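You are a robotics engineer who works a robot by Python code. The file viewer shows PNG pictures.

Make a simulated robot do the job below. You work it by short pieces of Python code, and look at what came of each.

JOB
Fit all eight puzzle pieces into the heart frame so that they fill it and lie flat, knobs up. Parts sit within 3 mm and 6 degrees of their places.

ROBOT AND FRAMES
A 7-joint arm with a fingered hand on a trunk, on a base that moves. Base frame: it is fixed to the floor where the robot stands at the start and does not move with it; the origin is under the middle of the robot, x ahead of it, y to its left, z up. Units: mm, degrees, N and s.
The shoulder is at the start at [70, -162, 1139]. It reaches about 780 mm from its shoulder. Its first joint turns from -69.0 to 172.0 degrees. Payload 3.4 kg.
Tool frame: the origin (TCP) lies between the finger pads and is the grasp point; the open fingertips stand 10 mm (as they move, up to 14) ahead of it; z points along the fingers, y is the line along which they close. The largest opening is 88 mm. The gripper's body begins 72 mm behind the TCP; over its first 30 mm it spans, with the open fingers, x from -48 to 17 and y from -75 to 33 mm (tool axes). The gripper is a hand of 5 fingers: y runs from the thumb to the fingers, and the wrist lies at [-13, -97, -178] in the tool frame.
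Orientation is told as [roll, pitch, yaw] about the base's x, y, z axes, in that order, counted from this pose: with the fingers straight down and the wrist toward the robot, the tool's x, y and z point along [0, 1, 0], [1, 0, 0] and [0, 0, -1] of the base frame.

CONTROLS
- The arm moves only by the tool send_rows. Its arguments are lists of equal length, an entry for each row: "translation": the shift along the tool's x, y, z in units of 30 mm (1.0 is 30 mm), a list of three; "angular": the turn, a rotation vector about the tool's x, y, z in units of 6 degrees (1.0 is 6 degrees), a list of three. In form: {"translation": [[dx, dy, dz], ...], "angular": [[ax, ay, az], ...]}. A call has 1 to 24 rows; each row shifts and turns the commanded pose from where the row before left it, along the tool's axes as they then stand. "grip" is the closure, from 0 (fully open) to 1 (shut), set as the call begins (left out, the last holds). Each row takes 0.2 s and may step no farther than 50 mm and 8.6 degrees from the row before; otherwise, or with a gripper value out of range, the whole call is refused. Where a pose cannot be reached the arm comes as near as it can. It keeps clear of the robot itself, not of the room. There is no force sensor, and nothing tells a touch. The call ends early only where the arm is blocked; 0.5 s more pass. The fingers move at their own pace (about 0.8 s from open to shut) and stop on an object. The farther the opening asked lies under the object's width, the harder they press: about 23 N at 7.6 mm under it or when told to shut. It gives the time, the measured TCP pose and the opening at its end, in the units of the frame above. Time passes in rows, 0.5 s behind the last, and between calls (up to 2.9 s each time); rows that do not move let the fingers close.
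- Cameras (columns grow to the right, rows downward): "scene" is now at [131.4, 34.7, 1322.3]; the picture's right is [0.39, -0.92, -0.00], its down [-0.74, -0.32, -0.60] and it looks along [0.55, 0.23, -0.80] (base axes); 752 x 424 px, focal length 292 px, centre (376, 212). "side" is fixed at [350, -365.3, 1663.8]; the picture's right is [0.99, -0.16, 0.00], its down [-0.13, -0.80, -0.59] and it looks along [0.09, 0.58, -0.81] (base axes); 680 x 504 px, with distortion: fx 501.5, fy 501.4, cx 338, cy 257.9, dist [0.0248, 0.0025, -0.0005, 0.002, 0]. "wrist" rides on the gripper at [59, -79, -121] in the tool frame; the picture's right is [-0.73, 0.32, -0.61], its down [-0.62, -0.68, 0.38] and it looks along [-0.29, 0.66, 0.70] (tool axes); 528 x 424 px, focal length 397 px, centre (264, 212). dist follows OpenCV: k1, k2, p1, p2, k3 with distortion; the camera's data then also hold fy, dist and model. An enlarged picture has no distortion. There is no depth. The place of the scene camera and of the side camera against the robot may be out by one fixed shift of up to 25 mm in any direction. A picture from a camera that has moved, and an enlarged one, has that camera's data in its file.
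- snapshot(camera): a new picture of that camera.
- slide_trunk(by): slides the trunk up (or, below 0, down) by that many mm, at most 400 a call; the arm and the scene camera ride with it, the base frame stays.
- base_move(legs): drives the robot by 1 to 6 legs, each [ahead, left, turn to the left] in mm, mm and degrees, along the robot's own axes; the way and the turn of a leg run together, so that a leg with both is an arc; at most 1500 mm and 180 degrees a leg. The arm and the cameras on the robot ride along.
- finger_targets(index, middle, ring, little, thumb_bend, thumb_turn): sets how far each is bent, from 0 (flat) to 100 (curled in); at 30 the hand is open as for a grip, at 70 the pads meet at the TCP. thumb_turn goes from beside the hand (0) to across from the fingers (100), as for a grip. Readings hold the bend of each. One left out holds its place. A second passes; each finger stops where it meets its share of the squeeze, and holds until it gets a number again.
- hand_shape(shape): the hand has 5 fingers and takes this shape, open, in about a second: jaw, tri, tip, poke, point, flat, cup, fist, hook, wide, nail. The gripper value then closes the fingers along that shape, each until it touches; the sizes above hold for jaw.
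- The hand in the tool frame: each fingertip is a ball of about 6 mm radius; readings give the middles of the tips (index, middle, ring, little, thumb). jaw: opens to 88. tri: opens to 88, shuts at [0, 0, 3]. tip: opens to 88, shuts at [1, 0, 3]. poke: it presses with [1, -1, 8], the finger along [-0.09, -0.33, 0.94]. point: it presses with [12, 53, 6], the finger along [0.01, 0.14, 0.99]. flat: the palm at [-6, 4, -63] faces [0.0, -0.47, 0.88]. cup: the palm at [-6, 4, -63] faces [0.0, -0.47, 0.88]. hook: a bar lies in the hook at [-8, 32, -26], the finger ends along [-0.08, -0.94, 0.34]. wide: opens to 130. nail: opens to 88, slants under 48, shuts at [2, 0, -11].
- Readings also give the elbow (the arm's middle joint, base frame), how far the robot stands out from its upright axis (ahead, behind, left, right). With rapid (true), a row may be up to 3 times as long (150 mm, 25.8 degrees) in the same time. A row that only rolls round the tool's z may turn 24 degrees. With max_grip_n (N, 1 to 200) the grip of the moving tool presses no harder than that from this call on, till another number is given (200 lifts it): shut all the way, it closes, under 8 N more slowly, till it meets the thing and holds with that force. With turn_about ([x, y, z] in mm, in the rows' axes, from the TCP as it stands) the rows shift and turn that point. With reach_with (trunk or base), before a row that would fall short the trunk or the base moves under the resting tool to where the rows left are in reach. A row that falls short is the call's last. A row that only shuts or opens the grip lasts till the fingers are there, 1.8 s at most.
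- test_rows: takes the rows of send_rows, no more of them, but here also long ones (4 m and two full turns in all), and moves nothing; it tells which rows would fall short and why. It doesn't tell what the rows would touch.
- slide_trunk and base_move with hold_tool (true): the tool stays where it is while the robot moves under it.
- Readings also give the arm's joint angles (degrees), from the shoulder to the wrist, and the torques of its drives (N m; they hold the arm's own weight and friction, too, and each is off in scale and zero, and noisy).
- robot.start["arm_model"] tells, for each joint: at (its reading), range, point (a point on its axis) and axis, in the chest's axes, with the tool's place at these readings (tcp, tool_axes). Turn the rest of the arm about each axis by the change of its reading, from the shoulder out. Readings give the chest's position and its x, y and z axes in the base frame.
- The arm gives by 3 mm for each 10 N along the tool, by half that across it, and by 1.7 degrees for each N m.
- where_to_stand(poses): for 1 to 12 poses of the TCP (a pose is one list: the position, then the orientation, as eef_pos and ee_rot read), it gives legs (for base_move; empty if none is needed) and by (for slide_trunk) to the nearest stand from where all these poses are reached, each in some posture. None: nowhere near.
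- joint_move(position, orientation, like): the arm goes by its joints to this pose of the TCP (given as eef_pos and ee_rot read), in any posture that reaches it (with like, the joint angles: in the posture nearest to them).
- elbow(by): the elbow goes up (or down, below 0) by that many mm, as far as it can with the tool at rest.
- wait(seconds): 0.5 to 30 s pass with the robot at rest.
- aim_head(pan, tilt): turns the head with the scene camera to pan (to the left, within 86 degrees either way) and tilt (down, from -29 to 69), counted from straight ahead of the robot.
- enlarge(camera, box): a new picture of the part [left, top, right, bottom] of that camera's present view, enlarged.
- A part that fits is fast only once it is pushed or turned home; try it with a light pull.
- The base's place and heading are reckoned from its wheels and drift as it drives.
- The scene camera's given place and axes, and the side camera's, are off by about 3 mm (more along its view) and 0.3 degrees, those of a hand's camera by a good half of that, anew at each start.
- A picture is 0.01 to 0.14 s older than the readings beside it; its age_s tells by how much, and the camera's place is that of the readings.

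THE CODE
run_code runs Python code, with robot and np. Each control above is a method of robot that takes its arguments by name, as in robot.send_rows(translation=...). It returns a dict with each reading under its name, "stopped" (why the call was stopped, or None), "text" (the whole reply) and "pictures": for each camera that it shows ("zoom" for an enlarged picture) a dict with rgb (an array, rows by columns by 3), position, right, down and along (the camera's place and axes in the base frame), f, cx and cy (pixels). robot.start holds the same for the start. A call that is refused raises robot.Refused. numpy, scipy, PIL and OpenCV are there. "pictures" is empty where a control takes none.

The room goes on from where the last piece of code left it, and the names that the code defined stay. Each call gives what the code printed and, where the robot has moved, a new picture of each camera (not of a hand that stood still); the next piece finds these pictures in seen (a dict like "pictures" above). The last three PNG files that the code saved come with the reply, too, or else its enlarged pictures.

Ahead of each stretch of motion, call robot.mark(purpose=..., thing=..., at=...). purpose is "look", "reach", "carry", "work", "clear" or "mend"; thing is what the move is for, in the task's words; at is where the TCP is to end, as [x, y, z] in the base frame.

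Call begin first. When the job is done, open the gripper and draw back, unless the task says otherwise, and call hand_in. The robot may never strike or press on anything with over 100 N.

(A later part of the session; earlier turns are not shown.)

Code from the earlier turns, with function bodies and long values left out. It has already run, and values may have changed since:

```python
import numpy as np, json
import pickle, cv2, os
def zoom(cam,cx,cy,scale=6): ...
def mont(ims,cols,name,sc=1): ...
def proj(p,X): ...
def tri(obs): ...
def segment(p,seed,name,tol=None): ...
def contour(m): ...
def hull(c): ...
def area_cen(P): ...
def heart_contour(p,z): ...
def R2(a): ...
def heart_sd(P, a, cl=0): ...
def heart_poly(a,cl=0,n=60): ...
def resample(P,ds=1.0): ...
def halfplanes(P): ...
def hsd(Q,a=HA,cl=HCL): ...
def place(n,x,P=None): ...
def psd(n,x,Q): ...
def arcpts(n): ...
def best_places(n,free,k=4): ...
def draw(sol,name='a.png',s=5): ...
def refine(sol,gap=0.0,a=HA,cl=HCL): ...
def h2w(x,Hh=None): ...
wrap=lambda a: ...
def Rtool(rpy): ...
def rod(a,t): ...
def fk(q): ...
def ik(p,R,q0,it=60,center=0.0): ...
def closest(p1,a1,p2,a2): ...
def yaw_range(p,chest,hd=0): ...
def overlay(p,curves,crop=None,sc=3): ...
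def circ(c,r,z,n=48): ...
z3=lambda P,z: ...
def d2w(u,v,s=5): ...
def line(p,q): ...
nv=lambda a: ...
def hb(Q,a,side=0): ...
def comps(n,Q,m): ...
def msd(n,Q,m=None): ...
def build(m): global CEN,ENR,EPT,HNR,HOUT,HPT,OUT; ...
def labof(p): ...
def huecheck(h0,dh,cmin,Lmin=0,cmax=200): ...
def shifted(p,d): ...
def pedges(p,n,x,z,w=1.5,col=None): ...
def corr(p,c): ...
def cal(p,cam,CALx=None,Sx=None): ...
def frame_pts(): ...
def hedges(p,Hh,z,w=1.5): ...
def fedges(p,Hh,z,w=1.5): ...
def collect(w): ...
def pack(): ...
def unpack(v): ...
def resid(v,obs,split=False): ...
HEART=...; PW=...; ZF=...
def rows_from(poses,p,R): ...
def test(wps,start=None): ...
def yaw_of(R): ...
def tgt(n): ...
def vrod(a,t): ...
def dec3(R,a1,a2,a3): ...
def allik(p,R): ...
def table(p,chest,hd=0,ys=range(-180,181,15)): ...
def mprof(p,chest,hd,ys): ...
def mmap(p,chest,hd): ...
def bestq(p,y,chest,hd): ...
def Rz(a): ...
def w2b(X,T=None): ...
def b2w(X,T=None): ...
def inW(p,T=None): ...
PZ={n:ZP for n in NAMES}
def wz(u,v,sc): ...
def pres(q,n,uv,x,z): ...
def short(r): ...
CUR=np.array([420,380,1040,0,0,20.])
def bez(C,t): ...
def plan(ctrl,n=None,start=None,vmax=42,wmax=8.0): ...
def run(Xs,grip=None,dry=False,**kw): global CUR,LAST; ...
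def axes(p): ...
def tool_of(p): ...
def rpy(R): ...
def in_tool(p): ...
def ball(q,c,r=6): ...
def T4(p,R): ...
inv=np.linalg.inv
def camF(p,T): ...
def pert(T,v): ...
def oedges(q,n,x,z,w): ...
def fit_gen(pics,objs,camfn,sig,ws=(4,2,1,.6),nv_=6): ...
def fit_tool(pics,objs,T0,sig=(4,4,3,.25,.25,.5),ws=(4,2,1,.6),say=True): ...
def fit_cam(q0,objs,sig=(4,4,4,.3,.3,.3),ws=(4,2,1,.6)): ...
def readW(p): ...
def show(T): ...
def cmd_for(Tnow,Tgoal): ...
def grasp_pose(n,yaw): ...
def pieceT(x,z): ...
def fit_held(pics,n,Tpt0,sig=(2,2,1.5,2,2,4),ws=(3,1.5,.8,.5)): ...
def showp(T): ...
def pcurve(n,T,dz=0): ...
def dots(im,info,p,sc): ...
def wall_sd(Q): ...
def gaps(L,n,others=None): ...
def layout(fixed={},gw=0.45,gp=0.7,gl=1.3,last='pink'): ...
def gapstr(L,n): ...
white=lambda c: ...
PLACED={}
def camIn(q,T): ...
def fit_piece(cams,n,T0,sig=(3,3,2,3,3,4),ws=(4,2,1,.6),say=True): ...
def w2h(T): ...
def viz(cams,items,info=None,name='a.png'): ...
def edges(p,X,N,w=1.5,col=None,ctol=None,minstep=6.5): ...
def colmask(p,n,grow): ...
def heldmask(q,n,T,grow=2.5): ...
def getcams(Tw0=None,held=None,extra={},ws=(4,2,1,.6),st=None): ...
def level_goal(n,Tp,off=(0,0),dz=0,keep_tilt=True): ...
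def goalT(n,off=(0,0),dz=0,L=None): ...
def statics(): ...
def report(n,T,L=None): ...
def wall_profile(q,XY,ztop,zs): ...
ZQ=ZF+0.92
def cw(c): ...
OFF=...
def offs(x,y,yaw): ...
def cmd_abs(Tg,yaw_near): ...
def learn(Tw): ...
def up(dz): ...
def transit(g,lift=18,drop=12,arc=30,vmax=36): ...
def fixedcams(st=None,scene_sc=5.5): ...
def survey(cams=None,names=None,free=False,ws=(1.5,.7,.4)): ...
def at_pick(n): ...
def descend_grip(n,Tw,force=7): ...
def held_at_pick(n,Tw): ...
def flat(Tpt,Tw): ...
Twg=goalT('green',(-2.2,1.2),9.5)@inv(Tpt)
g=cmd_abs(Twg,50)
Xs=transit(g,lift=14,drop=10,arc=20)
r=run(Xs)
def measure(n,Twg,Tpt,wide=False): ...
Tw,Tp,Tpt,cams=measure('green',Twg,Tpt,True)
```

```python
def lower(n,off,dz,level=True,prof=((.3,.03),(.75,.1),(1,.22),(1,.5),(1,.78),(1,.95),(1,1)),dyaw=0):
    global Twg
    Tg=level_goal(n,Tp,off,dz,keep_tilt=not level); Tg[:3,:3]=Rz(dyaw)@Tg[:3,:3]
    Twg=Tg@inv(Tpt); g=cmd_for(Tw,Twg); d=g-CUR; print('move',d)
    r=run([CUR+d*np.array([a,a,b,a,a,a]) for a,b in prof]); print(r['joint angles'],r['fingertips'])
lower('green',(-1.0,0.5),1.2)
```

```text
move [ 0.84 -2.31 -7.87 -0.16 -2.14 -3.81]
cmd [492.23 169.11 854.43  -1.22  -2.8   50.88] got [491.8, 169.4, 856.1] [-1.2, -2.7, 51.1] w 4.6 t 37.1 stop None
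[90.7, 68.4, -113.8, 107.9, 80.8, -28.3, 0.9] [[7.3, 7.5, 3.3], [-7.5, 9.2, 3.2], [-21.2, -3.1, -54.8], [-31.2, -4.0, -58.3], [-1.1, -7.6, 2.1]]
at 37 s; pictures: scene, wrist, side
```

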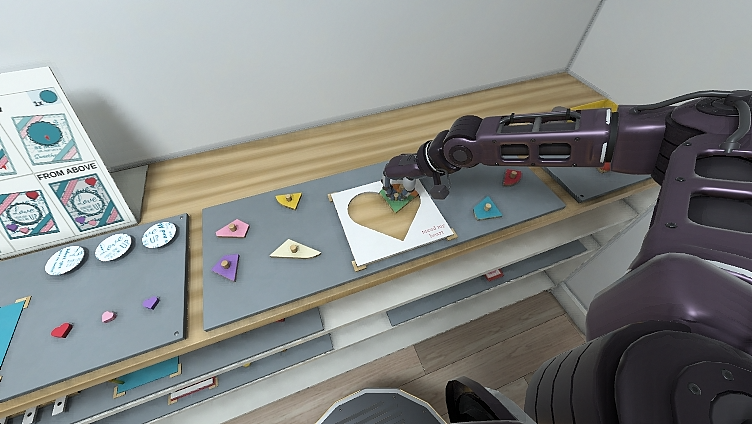

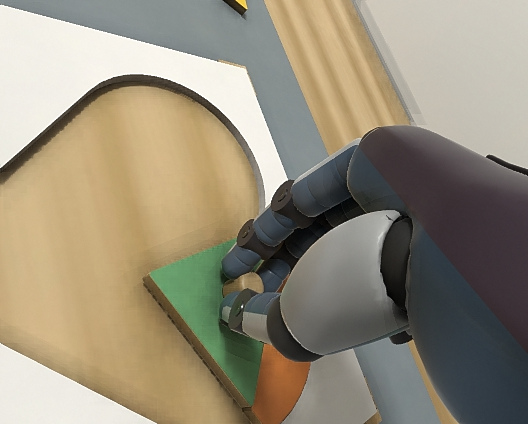

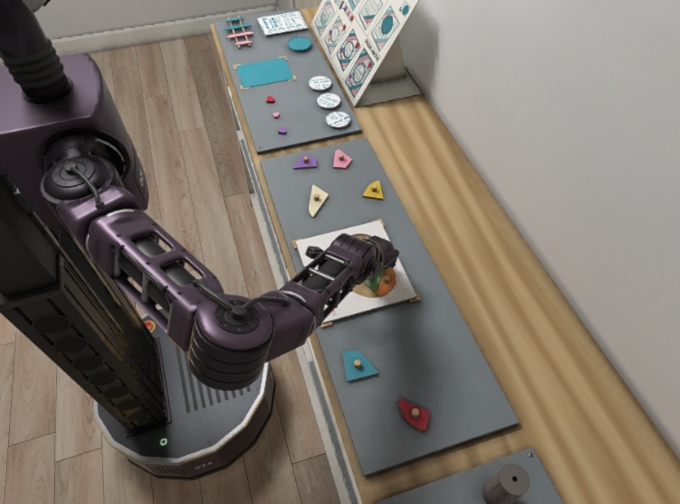

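```python
Tw,Tp,Tpt,cams=measure('green',Twg,Tpt)
```

```text
fit ['heart', 'frame', 'orange'] d [-0.05 -0.61  0.89  0.03 -0.04 -0.08] sd [0.07 0.03 0.05 0.03 0.06 0.05] n 340 / 355 mad 0.11
  scene 514 / 516 mad 0.09 moved [-0.3  -0.07  0.07]
 piece pts [107, 121, 139, 80] inl 444 mad 0.09 sd [0.05 0.03 0.06 0.14 0.17 0.06]
 green off target [-1.19 -0.16 -0.08] tilt [-0.82 -0.17] above seat 1.62..2.66 gaps wall 1.94 orange 0.75
 slip in hand [-0.01 -0.1  -0.03  0.02  0.72  0.24]
 vision-cmd [ 2.28  1.96 -1.11  0.   -0.04  0.25]
at 37 s; pictures: a.png
```

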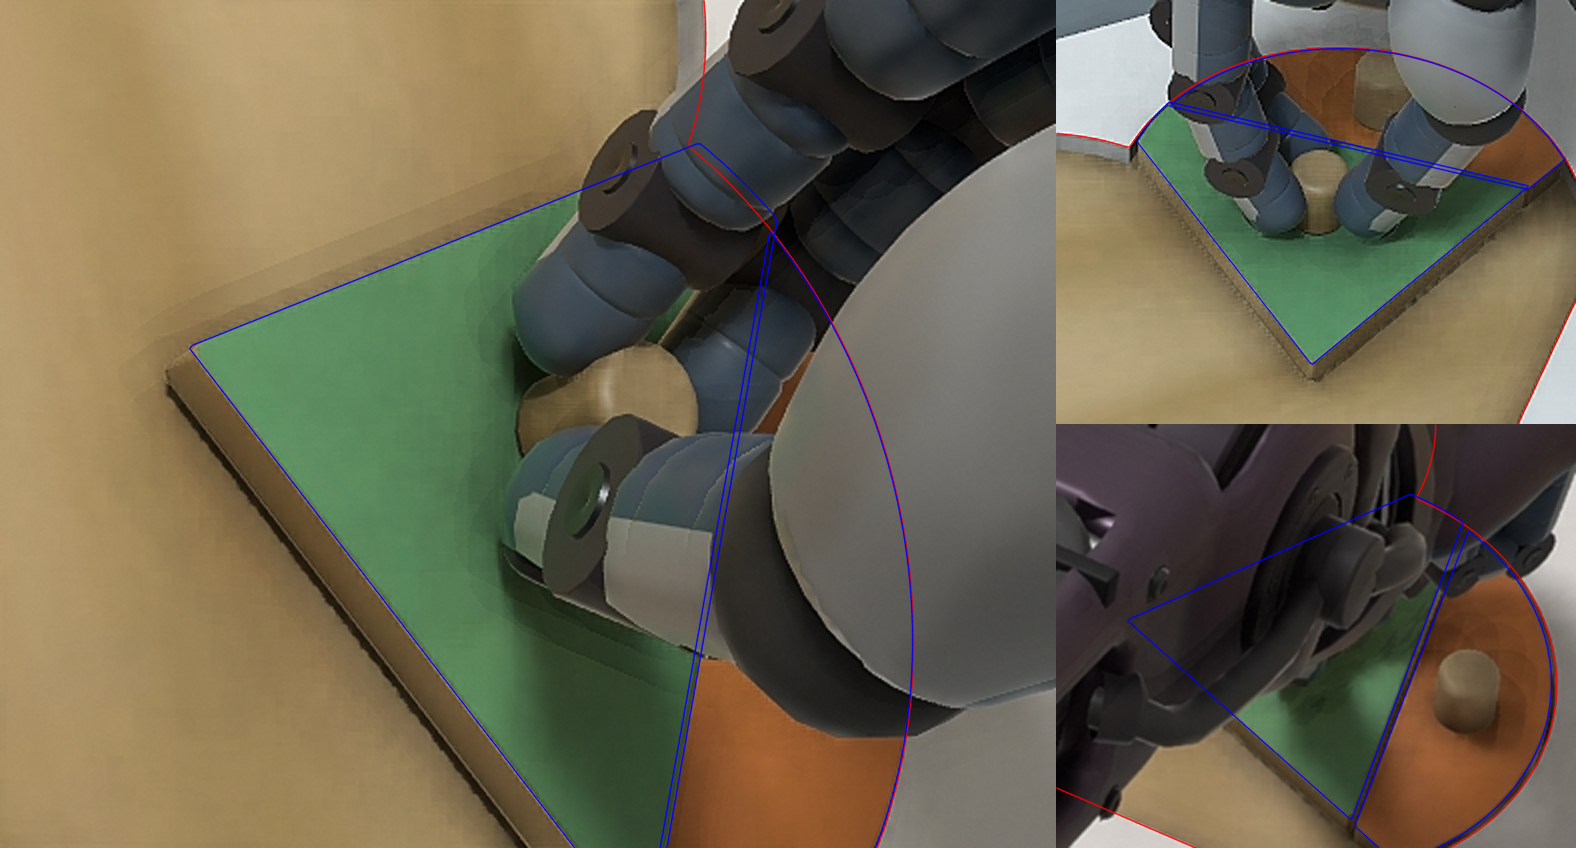

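```python
lower('green',(0.35,0.0),0.0,level=False,prof=((.6,.15),(1,.45),(1,.8),(1,1)))
```

```text
move [ 1.5   0.39 -2.11  0.    0.    0.08]
cmd [493.73 169.5  852.32  -1.22  -2.8   50.97] got [492.9, 170.0, 853.0] [-1.2, -2.8, 51.1] w 5.5 t 38.6 stop None
[90.3, 67.9, -113.7, 107.2, 80.9, -27.9, 0.7] [[7.3, 7.5, 3.3], [-7.4, 9.0, 2.6], [-21.0, -4.5, -54.0], [-29.9, -4.9, -58.8], [0.1, -8.6, 2.4]]
at 39 s; pictures: scene, wrist, side
```

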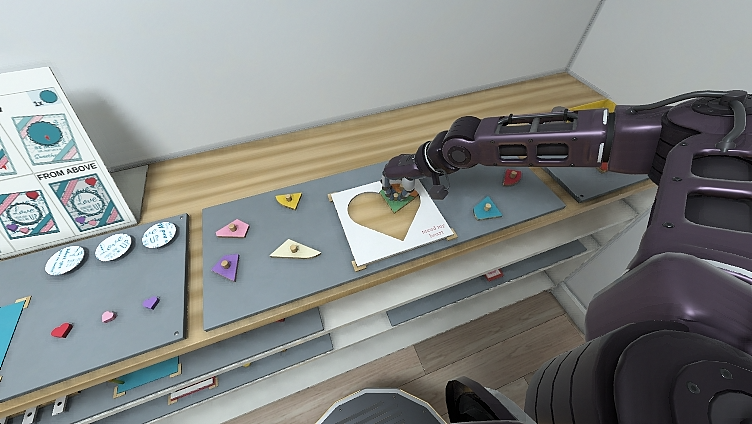

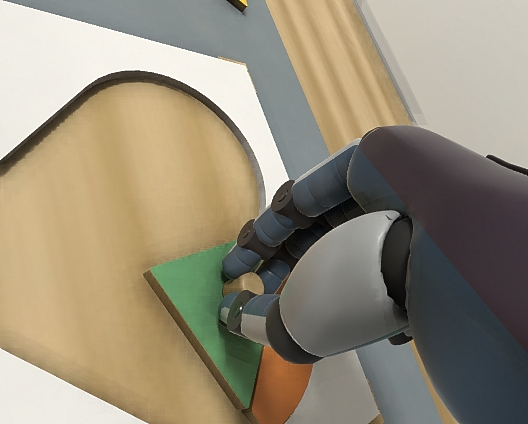

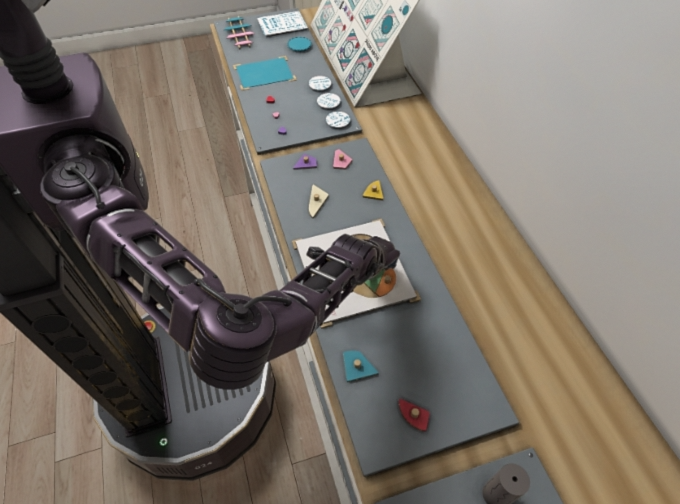

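```python
Tw,Tp,Tpt,cams=measure('green',Twg,Tpt); _=survey(cams)
```

```text
fit ['heart', 'frame', 'orange'] d [ 0.44  0.13 -0.54  0.13  0.01 -0.03] sd [0.06 0.04 0.05 0.03 0.07 0.05] n 299 / 335 mad 0.12
  scene 484 / 505 mad 0.09 moved [-0.14 -0.14  0.2 ]
 piece pts [105, 117, 139, 73] inl 416 mad 0.12 sd [0.06 0.03 0.06 0.15 0.21 0.07]
 green off target [ 0.37 -0.27 -3.21] tilt [-0.31 -0.23] above seat -0.28..0.18 gaps wall 0.85 orange -1.82
 slip in hand [ 0.03 -0.54 -0.48 -0.1  -0.46  3.06]
 vision-cmd [ 2.72  2.09 -1.65  0.07 -0.12  0.08]
orange moved [ 0.56 -0.21 -1.68] pts [26, 52, 56, 138] inl 240 mad 0.22 sd [0.04 0.06 0.11]
 orange off target [-0.33 -0.43 -2.14] tilt [-0. -0.] above seat -0.00..-0.00 gaps wall 0.11
at 39 s; pictures: a.png
```

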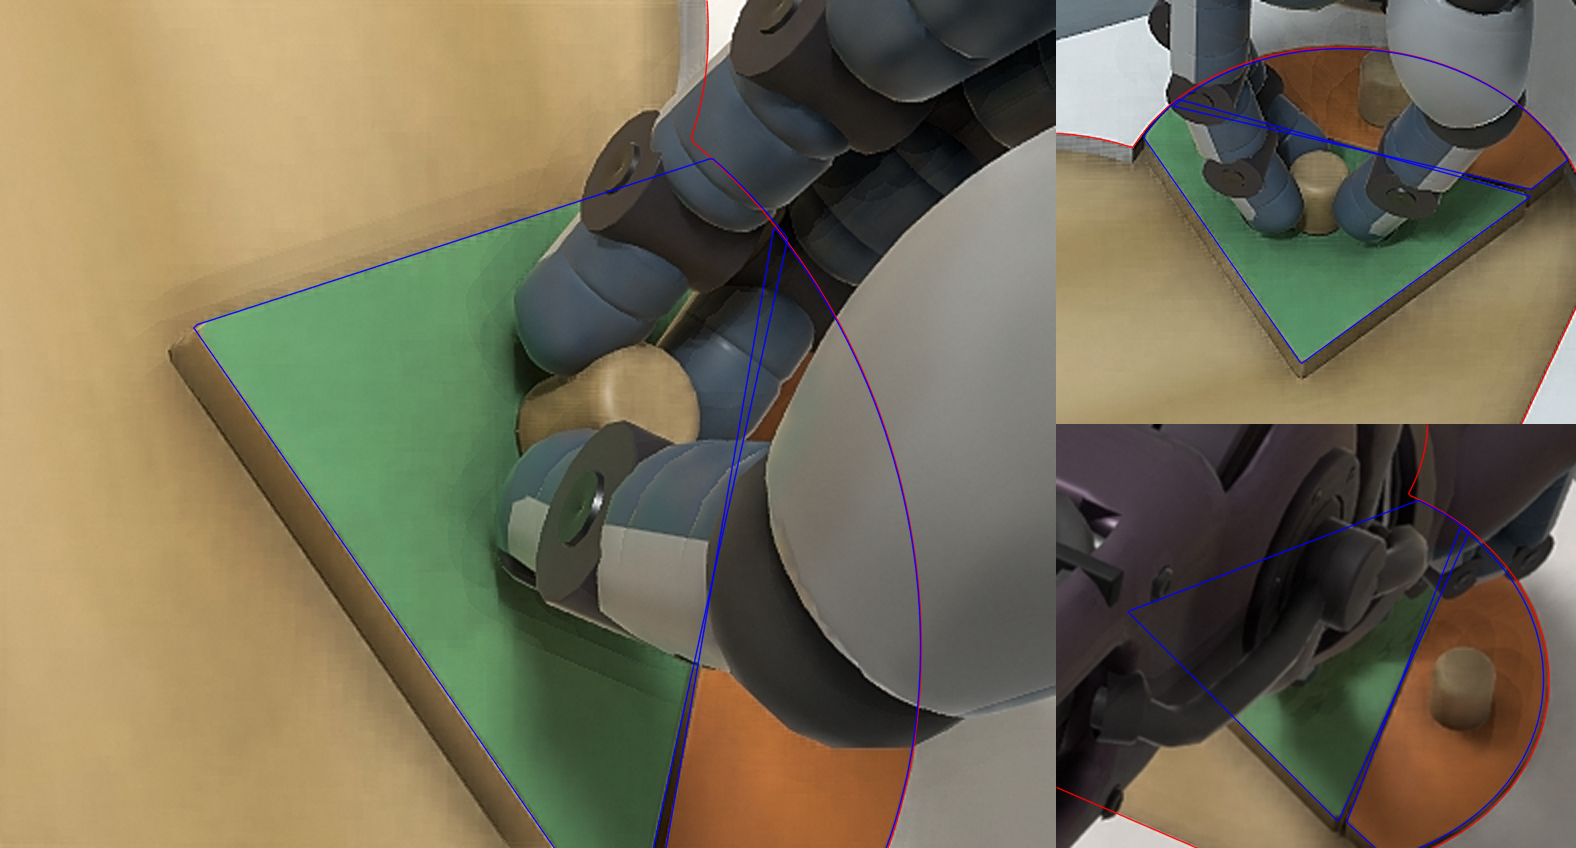

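```python
robot.mark(purpose='work',thing='green puzzle piece',at=CUR[:3].tolist())
lower('green',(0.45,-0.3),0.1,level=False,prof=((.3,.6),(.65,1),(.9,1),(1,1)),dyaw=0.2)
```

```text
move [ 0.08 -0.04  0.19  0.    0.    3.41]
cmd [493.8  169.46 852.51  -1.22  -2.8   54.38] got [494.5, 169.8, 854.2] [-1.1, -3.0, 54.1] w 3.8 t 39.6 stop None
[90.0, 67.6, -113.3, 105.6, 87.7, -27.8, -8.2] [[7.9, 7.2, 2.6], [-7.4, 9.0, 2.6], [-21.1, -3.1, -55.4], [-30.3, -4.6, -59.0], [0.0, -7.7, 2.8]]
at 40 s; pictures: scene, wrist, side
```

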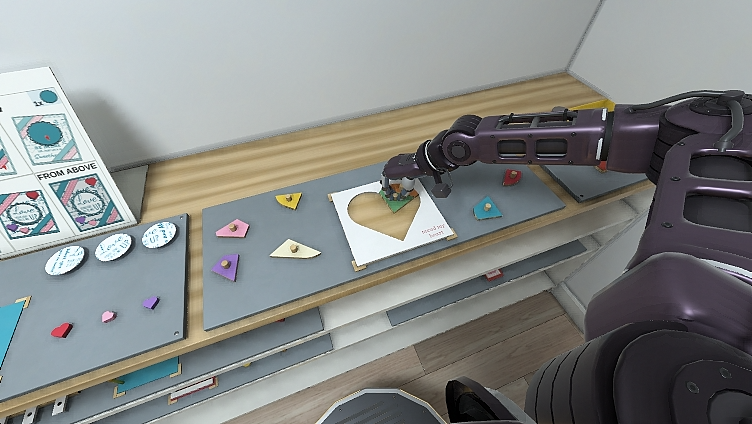

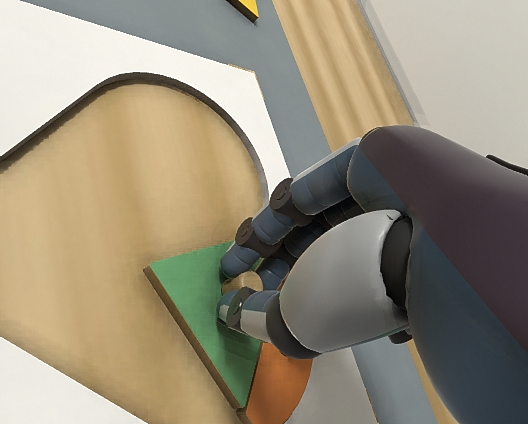

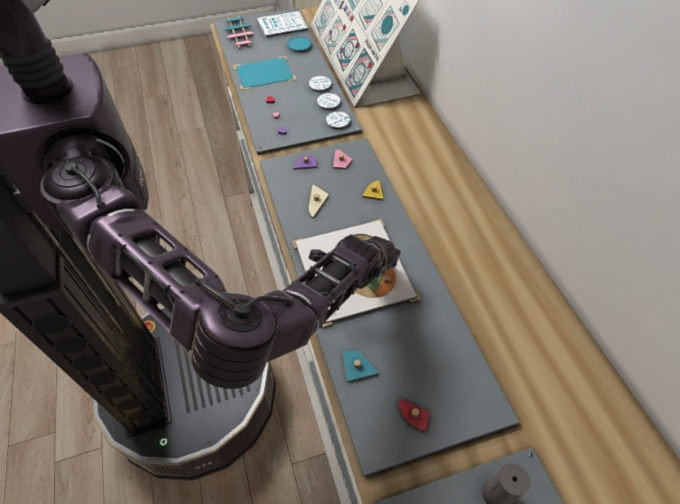

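```python
def getcams2(Tw0,held,ws):
    return getcams_(Tw0,held=held,ws=ws,st={'heart':(HEART,ZF),'frame':(HEART,ZF)})
if 'getcams_' not in globals(): getcams_=getcams
getcams=lambda Tw0=None,held=None,ws=(4,2,1,.6): getcams2(Tw0,held,ws)
Tw,Tp,Tpt,cams=measure('green',Twg,Tpt,True); _=survey(cams,ws=(2,1,.5))
viz(cams,[('green',Tp)]+[(m,pieceT(x,ZQ)) for m,x in PLACED.items()]); report('green',Tp)
```

```text
fit ['heart', 'frame'] d [ 0.56  0.4  -0.09  0.06  0.01 -0.05] sd [0.07 0.04 0.06 0.03 0.06 0.06] n 238 / 259 mad 0.09
  scene 470 / 475 mad 0.09 moved [-0.34 -0.14  0.04]
 piece pts [106, 119, 138, 49] inl 392 mad 0.09 sd [0.05 0.03 0.06 0.13 0.16 0.07]
 green off target [ 0.63  0.61 -2.08] tilt [-0.    0.14] above seat 0.04..0.21 gaps wall 0.14 orange 0.78
 slip in hand [ 0.73  0.1  -0.1  -0.56 -0.38  1.98]
 vision-cmd [ 3.28  2.49 -1.73  0.1  -0.26 -0.23]
orange moved [ 0.09 -0.02  0.21] pts [29, 56, 60, 135] inl 234 mad 0.26 sd [0.04 0.07 0.12]
 orange off target [-0.24 -0.47 -1.93] tilt [0. 0.] above seat 0.00..0.00 gaps wall 0.13
 green off target [ 0.63  0.61 -2.08] tilt [-0.    0.14] above seat 0.04..0.21 gaps wall 0.14 orange 0.80
at 40 s; pictures: a.png
```

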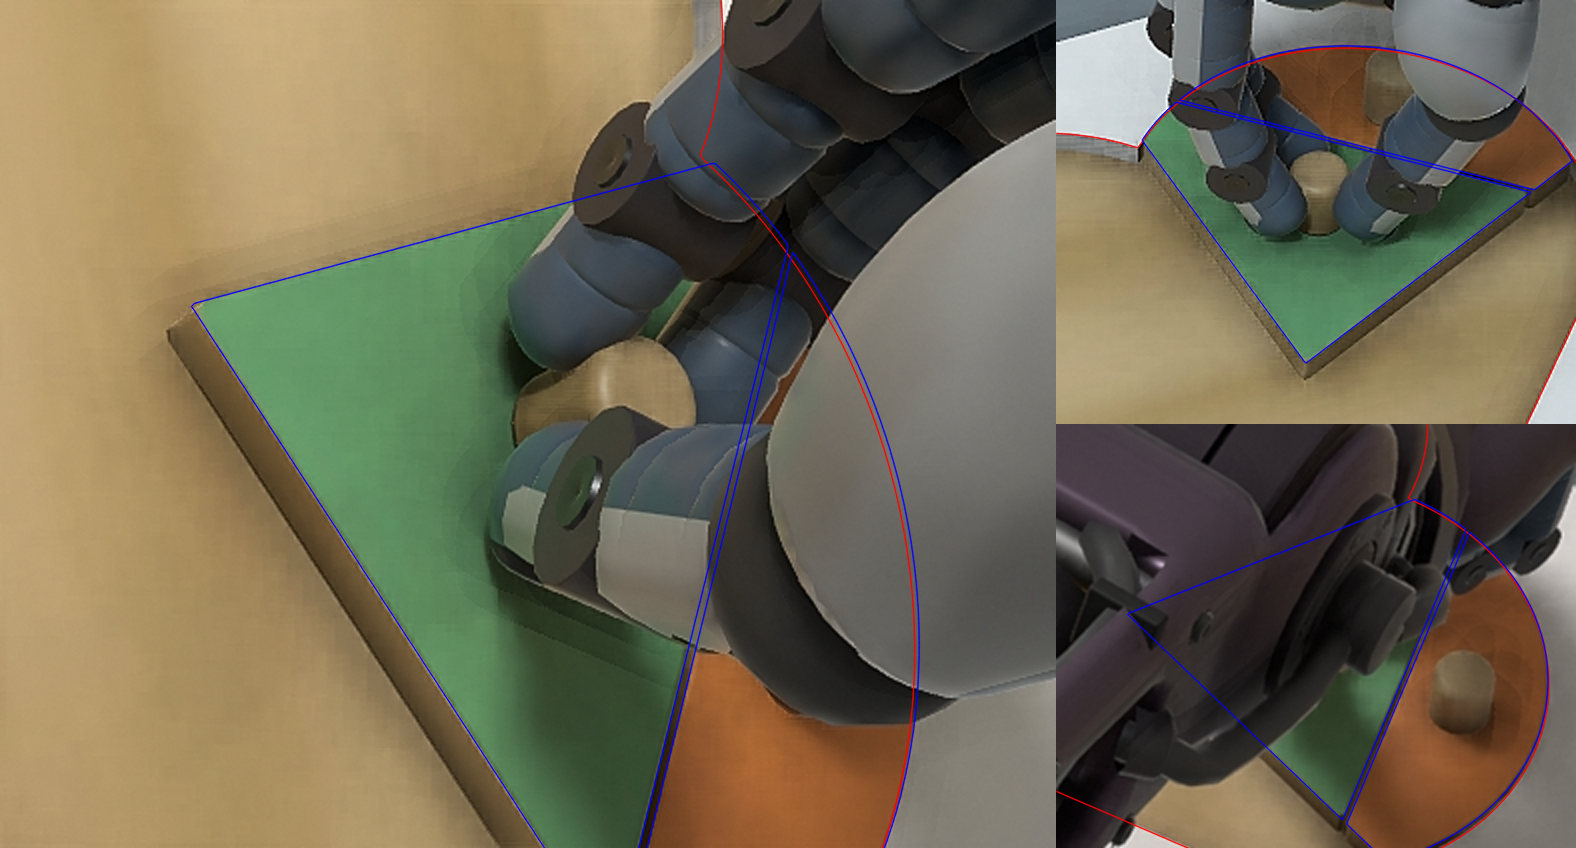

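```python
T_o,info=fit_piece(cams,'orange',pieceT(PLACED['orange'],ZQ),sig=(2,2,1,2,2,3),ws=(2,1,.5)); report('orange',T_o)
k=0
for (p,n,uv) in info['ob']:
    print(len(uv),np.round(info['r'][k:k+len(uv)][::4],1)); k+=len(uv)
pa=wz(262,385,5); qa=camF(pa,Tw)
u,v=proj(cams[3][1],T_o[:3,3]).astype(int); u2,v2=proj(cams[2][1],T_o[:3,3]).astype(int)
mont([overlay(qa,[],None,1.5) if False else cv2.resize(pa['rgb'],None,fx=1.5,fy=1.5,interpolation=cv2.INTER_CUBIC),overlay(cams[3][1],[],(u-130,v-120,u+70,v+92),3),overlay(cams[2][1],[],(u2-150,v2-70,u2+114,v2+130),3),overlay(cams[3][1],[(pcurve('orange',T_o),(0,0,255)),(pcurve('green',Tp),(255,0,0))],(u-130,v-120,u+70,v+92),3)],2,'a.png')
```

```text
piece orange d [-0.16 -0.11  0.21  0.15  0.45 -0.35] sd [0.05 0.08 0.07 0.19 0.17 0.18] n [28, 56, 59, 137] 244 / 280 mad 0.17
 orange off target [-0.42 -0.55 -2.28] tilt [ 0.45 -0.16] above seat 0.07..0.37 gaps wall 0.18
28 [ 0.5  0.1  0.  -0.1 -0.1  0.  -0.2]
56 [ 0.4  0.1  0.1 -0.  -0.  -0.   0.1  0.3 -0.3 -0.1 -0.2 -0.1  0.1 -0.1]
59 [ 0.2  0.2  0.2  0.3  0.1 -3.1  0.6  0.8 -0.4 -0.2  0.1 -0.   0.8  0.1  0.2]
137 [ 0.7  0.5 -0.   0.2 -0.1  0.1 -0.1 -0.2 -1.1  1.4  1.1  0.5  0.2  0.1  0.   0.3  0.5  0.9 -0.   0.2 -0.1 -0.2  0.1  0.1  0.  -0.1  0.  -0.3  1.9  1.4  0.8
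  0.8  0.6  0.3  0.8]
at 40 s; pictures: a.png
```

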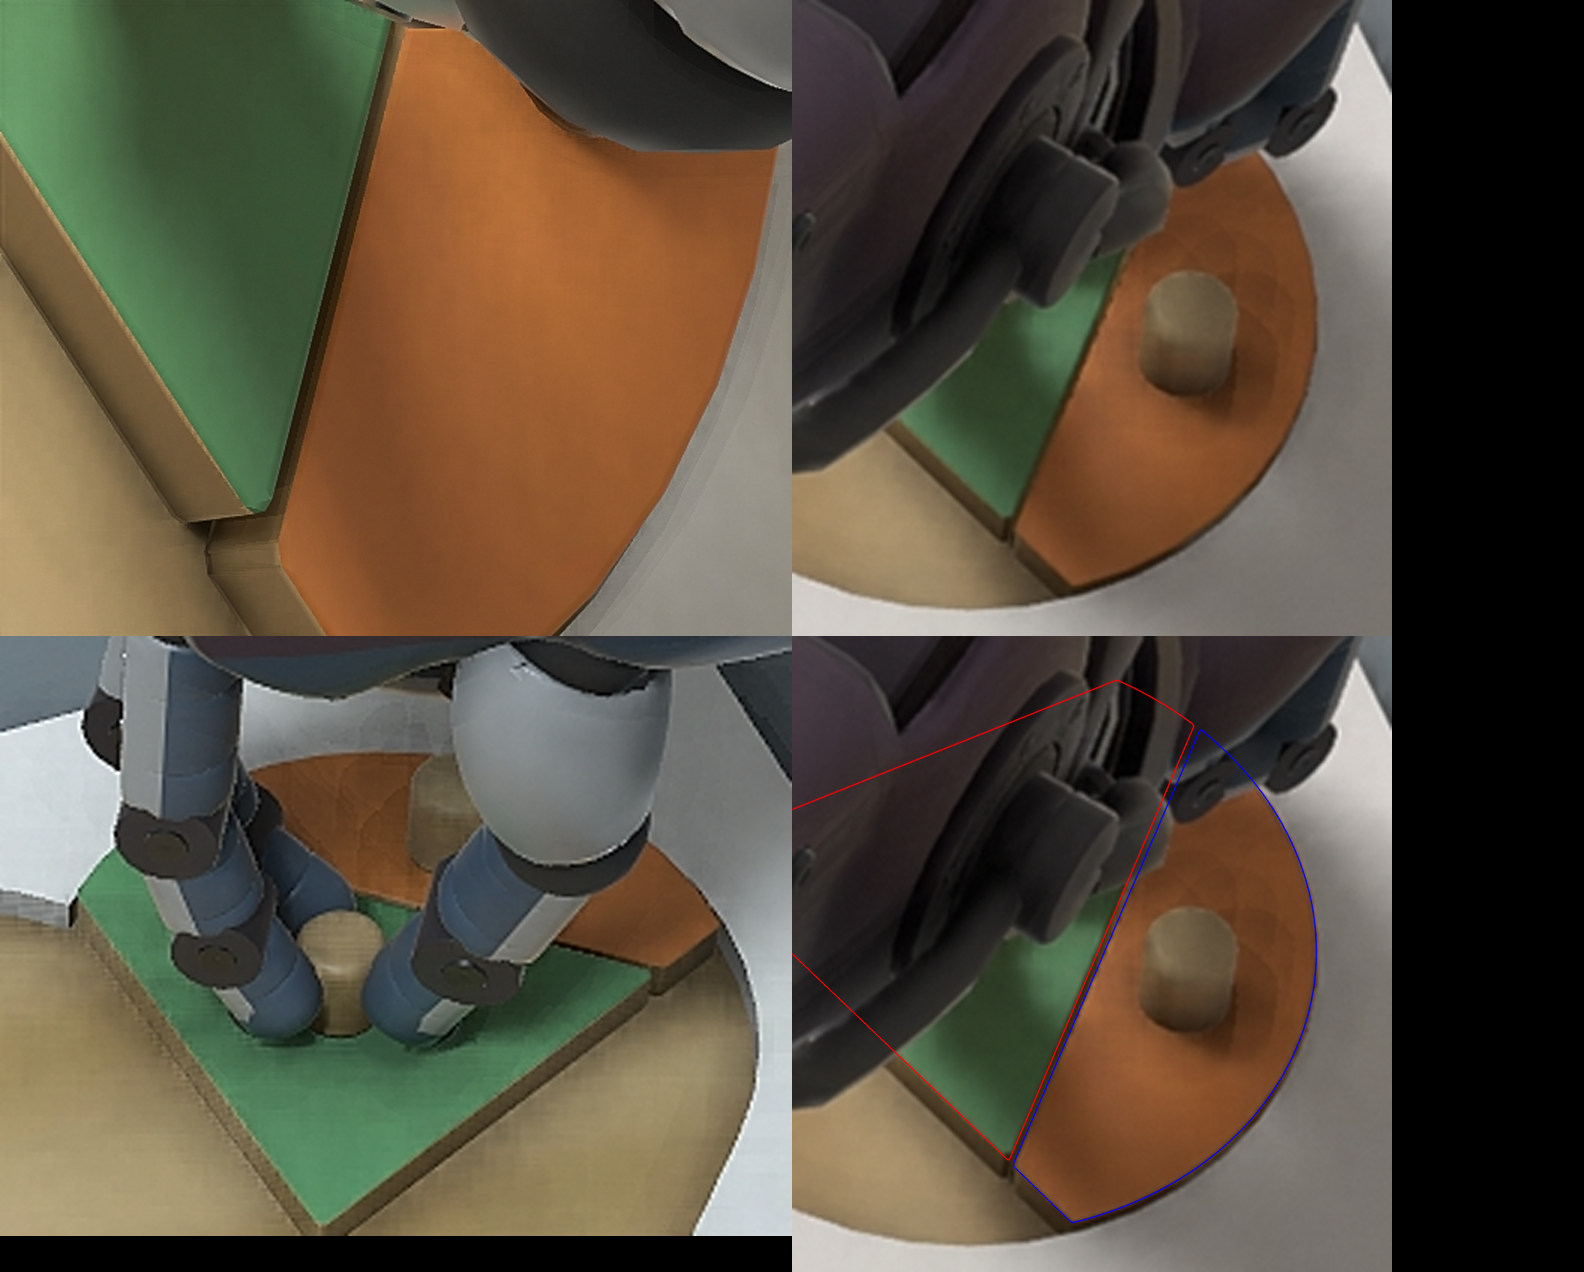

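```python
PLACED['orange']=np.r_[T_o[:2,3],showp(T_o)[5]]
lower('green',(-0.1,-0.25),0.25,level=False,prof=((.4,.7),(.8,1),(1,1)),dyaw=-0.3)
```

```text
move [-0.58 -0.95  0.14  0.    0.    1.78]
cmd [493.22 168.51 852.65  -1.22  -2.8   56.15] got [493.1, 169.7, 852.9] [-1.2, -2.6, 56.1] w 3.9 t 40.5 stop None
[89.8, 67.7, -112.8, 104.9, 91.5, -28.6, -13.3] [[7.9, 7.2, 2.6], [-7.4, 9.0, 2.6], [-21.1, -3.1, -55.4], [-30.3, -4.6, -59.0], [1.2, -7.7, 3.1]]
at 40 s; pictures: scene, wrist, side
```

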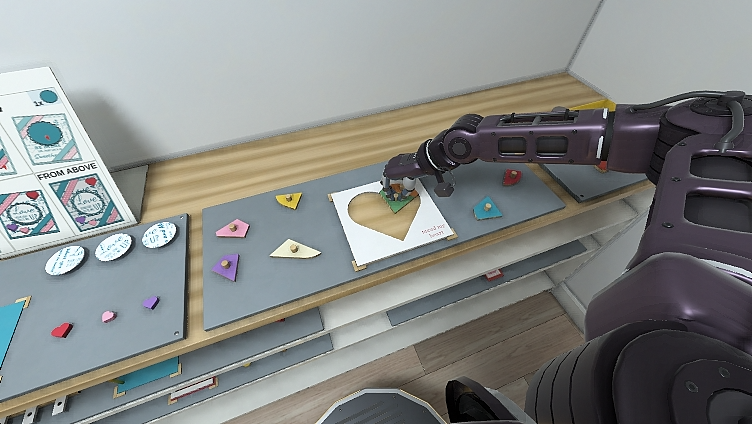

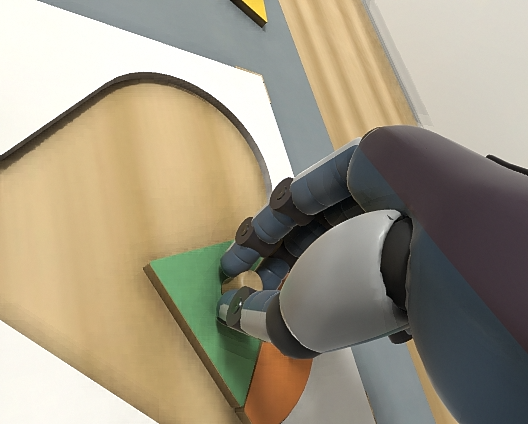

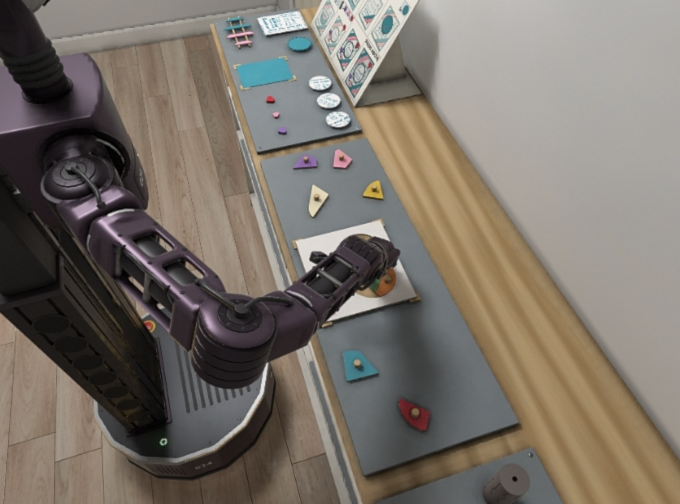

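```python
def full(n,wide=True):
    global Tw,Tp,Tpt,cams
    Tw,Tp,Tpt,cams=measure(n,Twg,Tpt,wide)
    if PLACED:
        survey(cams,ws=(2,1,.5)); report(n,Tp)
    viz(cams,[(n,Tp)]+[(m,pieceT(x,ZQ)) for m,x in PLACED.items()])
full('green')
```

```text
fit ['heart', 'frame'] d [-0.42 -0.11  0.05  0.18  0.08 -0.06] sd [0.06 0.04 0.06 0.03 0.06 0.05] n 243 / 270 mad 0.09
  scene 474 / 485 mad 0.08 moved [-0.39 -0.08 -0.01]
 piece pts [106, 119, 137, 36] inl 381 mad 0.09 sd [0.06 0.03 0.06 0.13 0.17 0.07]
 green off target [-0.48  0.   -0.77] tilt [0.07 0.15] above seat 0.01..0.23 gaps wall 1.31 orange 0.31
 slip in hand [0.16 0.29 0.19 0.14 0.07 0.55]
 vision-cmd [ 2.86  2.38 -1.68  0.08 -0.05 -0.14]
orange moved [0.16 0.03 0.26] pts [32, 58, 59, 127] inl 239 mad 0.22 sd [0.04 0.06 0.11]
 orange off target [-0.26 -0.55 -2.02] tilt [0. 0.] above seat 0.00..0.00 gaps wall 0.13
 green off target [-0.48  0.   -0.77] tilt [0.07 0.15] above seat 0.01..0.23 gaps wall 1.31 orange 0.58
at 40 s; pictures: a.png
```

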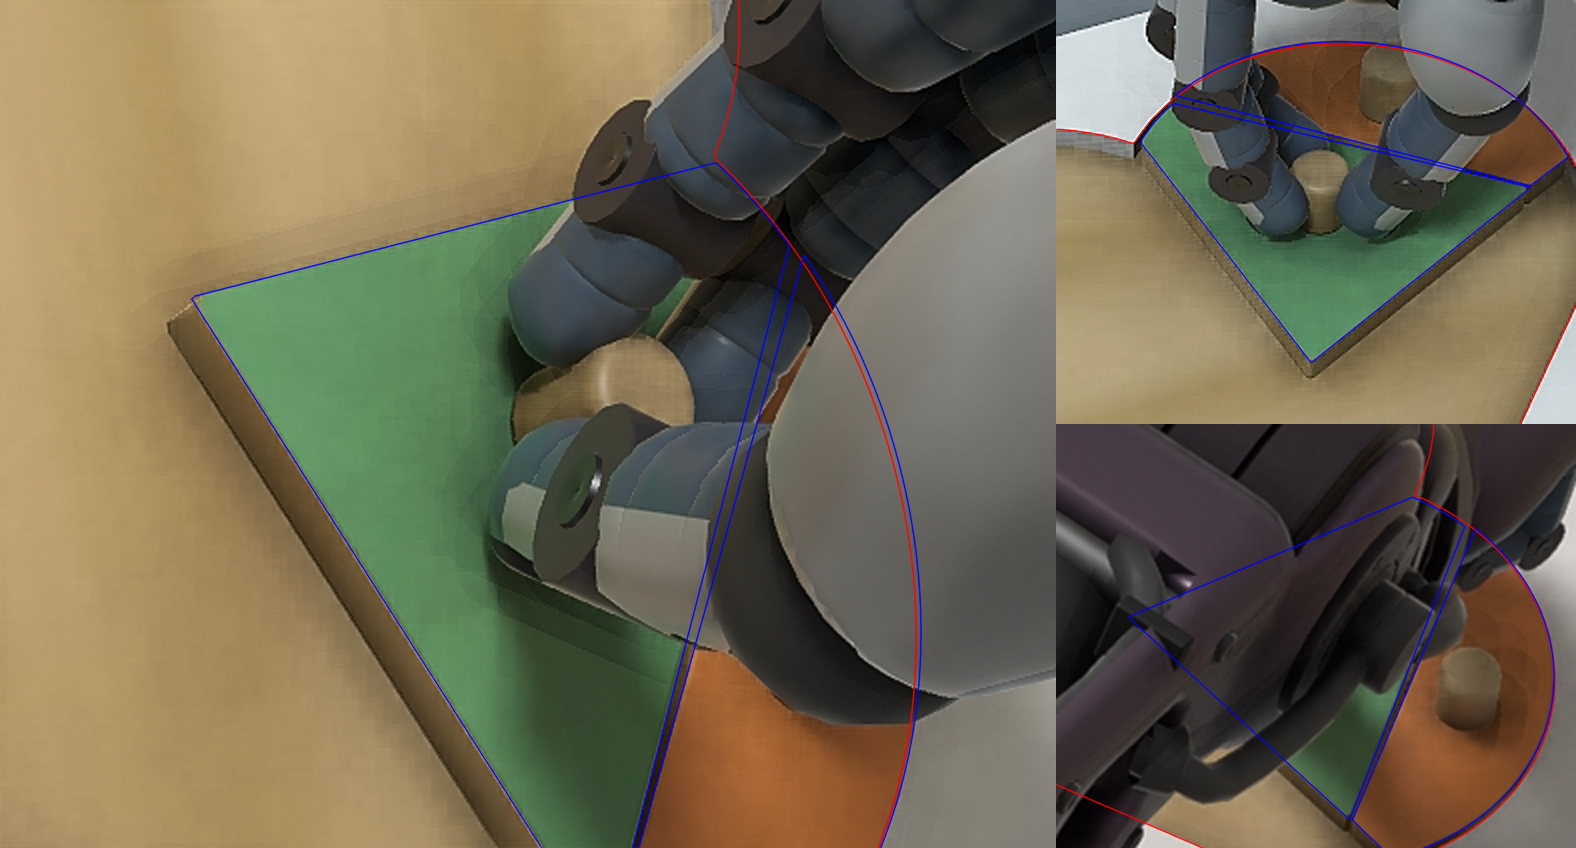

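```python
lower('green',(0.4,-0.45),0.25,level=False,prof=((.5,1),(1,1)),dyaw=0.45)
```

```text
move [ 0.95 -0.31  0.13  0.    0.    1.22]
cmd [494.17 168.19 852.78  -1.22  -2.8   57.37] got [493.6, 168.6, 852.5] [-1.1, -2.6, 57.3] w 5.4 t 41.3 stop None
[89.4, 67.4, -112.3, 104.0, 94.2, -29.1, -16.9] [[7.9, 7.2, 2.6], [-7.9, 8.2, 3.1], [-21.2, -4.2, -54.1], [-30.3, -4.6, -59.0], [-0.3, -8.7, 1.7]]
at 41 s; pictures: scene, wrist, side
```

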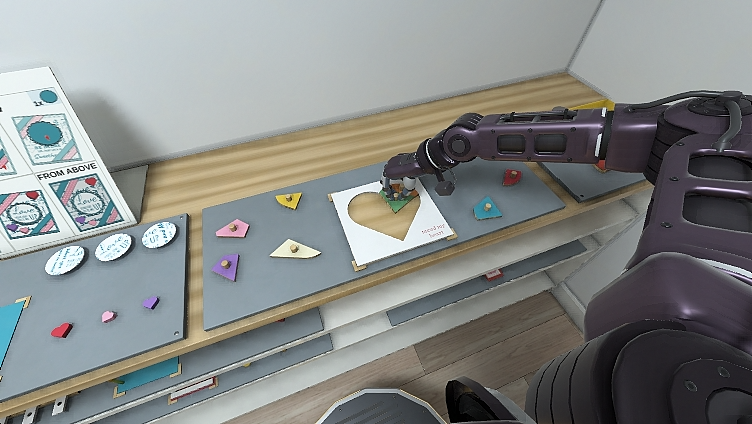

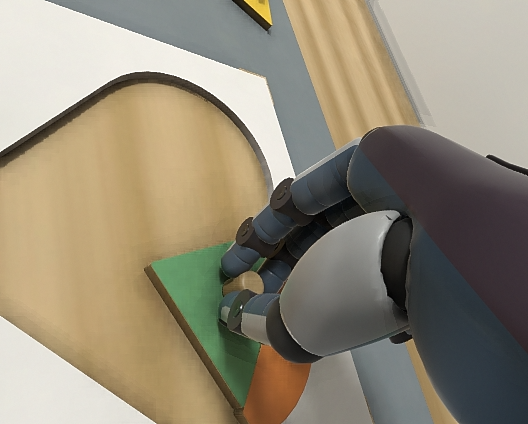

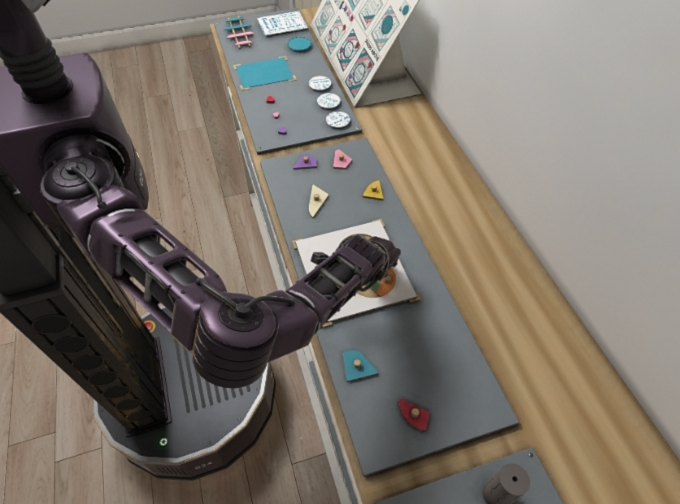

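```python
full('green')
```

```text
fit ['heart', 'frame'] d [-0.26  0.52 -0.72  0.22 -0.14 -0.11] sd [0.06 0.05 0.05 0.03 0.08 0.06] n 239 / 250 mad 0.12
  scene 469 / 478 mad 0.08 moved [-0.37 -0.08 -0.03]
 piece pts [104, 117, 138, 37] inl 380 mad 0.23 sd [0.06 0.03 0.07 0.15 0.18 0.08]
 green off target [ 0.57 -0.34  0.73] tilt [-0.22 -0.76] above seat -0.65..0.43 gaps wall 0.51 orange -1.42
 slip in hand [-0.57 -0.09 -0.39  0.82  0.44 -0.29]
 vision-cmd [ 2.6   2.9  -2.41  0.11 -0.08 -0.14]
orange moved [0.17 0.23 1.21] pts [27, 53, 54, 122] inl 153 mad 0.58 sd [0.04 0.09 0.13]
 orange off target [-0.06 -0.35 -0.81] tilt [-0. -0.] above seat -0.01..-0.00 gaps wall 0.27
 green off target [ 0.57 -0.34  0.73] tilt [-0.22 -0.76] above seat -0.65..0.43 gaps wall 0.51 orange -0.73
at 41 s; pictures: a.png
```

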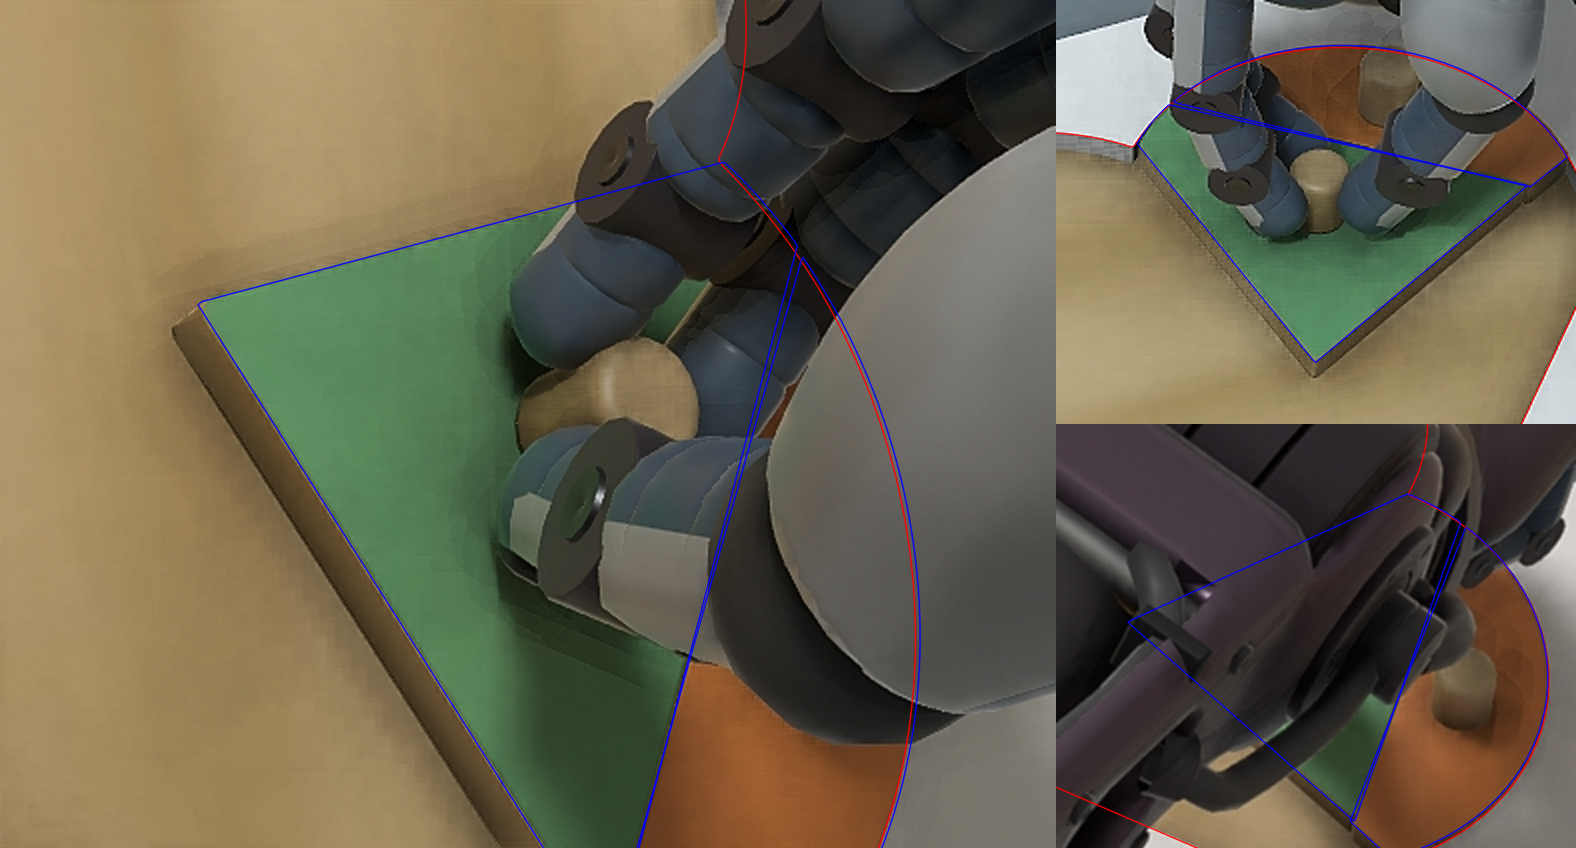

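```python
ST=lambda:{'heart':(HEART,ZF),'frame':(HEART,ZF)}
def allmask(q,held=None):
    m=np.zeros(q['rgb'].shape[:2],bool)
    for n,x in PLACED.items(): m|=heldmask(q,n,pieceT(x,ZQ),1.2)
    if held: m|=heldmask(q,held[0],held[1],2.5)
    return m
def fit_side(q0,ws=(1.5,.7,.4)):
    def camfn(p,v): return camIn(p,T4(np.r_[HEART[:2],0]+[v[0],v[1],0],Rz(v[2]))@T4(-np.r_[HEART[:2],0],np.eye(3)))
    v,i=fit_gen([q0],ST(),camfn,(.5,.5,.3),ws)
    if v is None: return q0
    print('  side: frame shift',v,'sd',i['sd'],i['inl'],'/',i['n'],'mad %.2f'%i['mad']); return camfn(q0,v)
def othercams(held=None,ws=(2,1,.5)):
    cams=[]
    for cam,sc in(('scene',5.2),('side',4.2)):
        p0=robot.snapshot(camera=cam)['pictures'][cam]
        q0=inW(cal(p0,cam)) if cam=='scene' else cal(p0,cam)
        u,v=proj(q0,[HEART[0]+8,HEART[1],ZF]); p=zoom(cam,u,v,sc); labof(p)
        q0=inW(cal(p,cam)) if cam=='scene' else cal(p,cam)
        q0['mask']=allmask(q0,held)
        if cam=='side': q=fit_side(q0)
        else:
            q,i=fit_cam(q0,ST(),sig=(2,2,2,.2,.2,.2),ws=ws); print('  scene',i['inl'],'/',i['n'],'mad %.2f'%i['mad'],'moved',q['position']-q0['position'])
        q['mask']=None; cams.append((cam,q))
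    return cams
fixedcams=lambda:othercams()
def getcams(Tw0=None,held=None,ws=(4,2,1,.6)):
    pics=[wz(225,290,2.2),wz(160,296,1.65),wz(160,128,1.65),wz(370,340,2.2)]
    Tr=readW(pics[0]); T0=Tr if Tw0 is None else T4(Tw0[:3,3],Tr[:3,:3])
    for w in (ws[:2],ws[-2:]):
        for p in pics: p['mask']=allmask(camF(p,T0),held and (held[0],T0@held[1]))
        Tw,iw=fit_tool(pics,ST(),T0,sig=(4,4,3,.2,.2,.4),ws=w,say=False); T0=T4(Tw[:3,3],Tr[:3,:3]) if False else Tw
    print('  wrist',iw['inl'],'/',iw['n'],'mad %.2f'%iw['mad'],'sd',iw['sd'],'vs plan',None if Tw0 is None else Tw[:3,3]-Tw0[:3,3],'vs read rot',wrap(show(Tw)-show(Tr))[3:])
    cams=[('wrist',camF(p,Tw)) for p in pics[:2]]
    for _,q in cams: q['mask']=None
    return Tw,cams+othercams(held and (held[0],Tw@held[1]))
OFF.pop(); full('green',False)
```

```text
wrist 240 / 240 mad 0.06 sd [0.05 0.06 0.09 0.04 0.07 0.04] vs plan [-0.16  0.29 -0.16] vs read rot [ 0.09  0.02 -0.01]
  scene 480 / 481 mad 0.08 moved [-0.52 -0.14 -0.15]
  side: frame shift [-0.03  0.11  0.02] sd [0.04 0.03 0.03] 333 / 345 mad 0.07
 piece pts [104, 117, 138, 36] inl 394 mad 0.10 sd [0.06 0.03 0.06 0.14 0.18 0.07]
 green off target [ 0.74 -0.5   0.55] tilt [-0.25  0.09] above seat -0.09..0.19 gaps wall 0.45 orange -0.84
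 slip in hand [-0.03  0.16  0.41 -0.71  0.15  0.29]
 vision-cmd [ 2.7   2.67 -1.84  0.19  0.21 -0.04]
orange moved [ 0.18 -0.29  0.82] pts [26, 53, 52, 122] inl 247 mad 0.19 sd [0.04 0.07 0.13]
 orange off target [ 0.07 -0.66  0.01] tilt [ 0. -0.] above seat -0.00..-0.00 gaps wall -0.16
 green off target [ 0.74 -0.5   0.55] tilt [-0.25  0.09] above seat -0.09..0.19 gaps wall 0.45 orange -0.09
at 41 s; pictures: a.png
```

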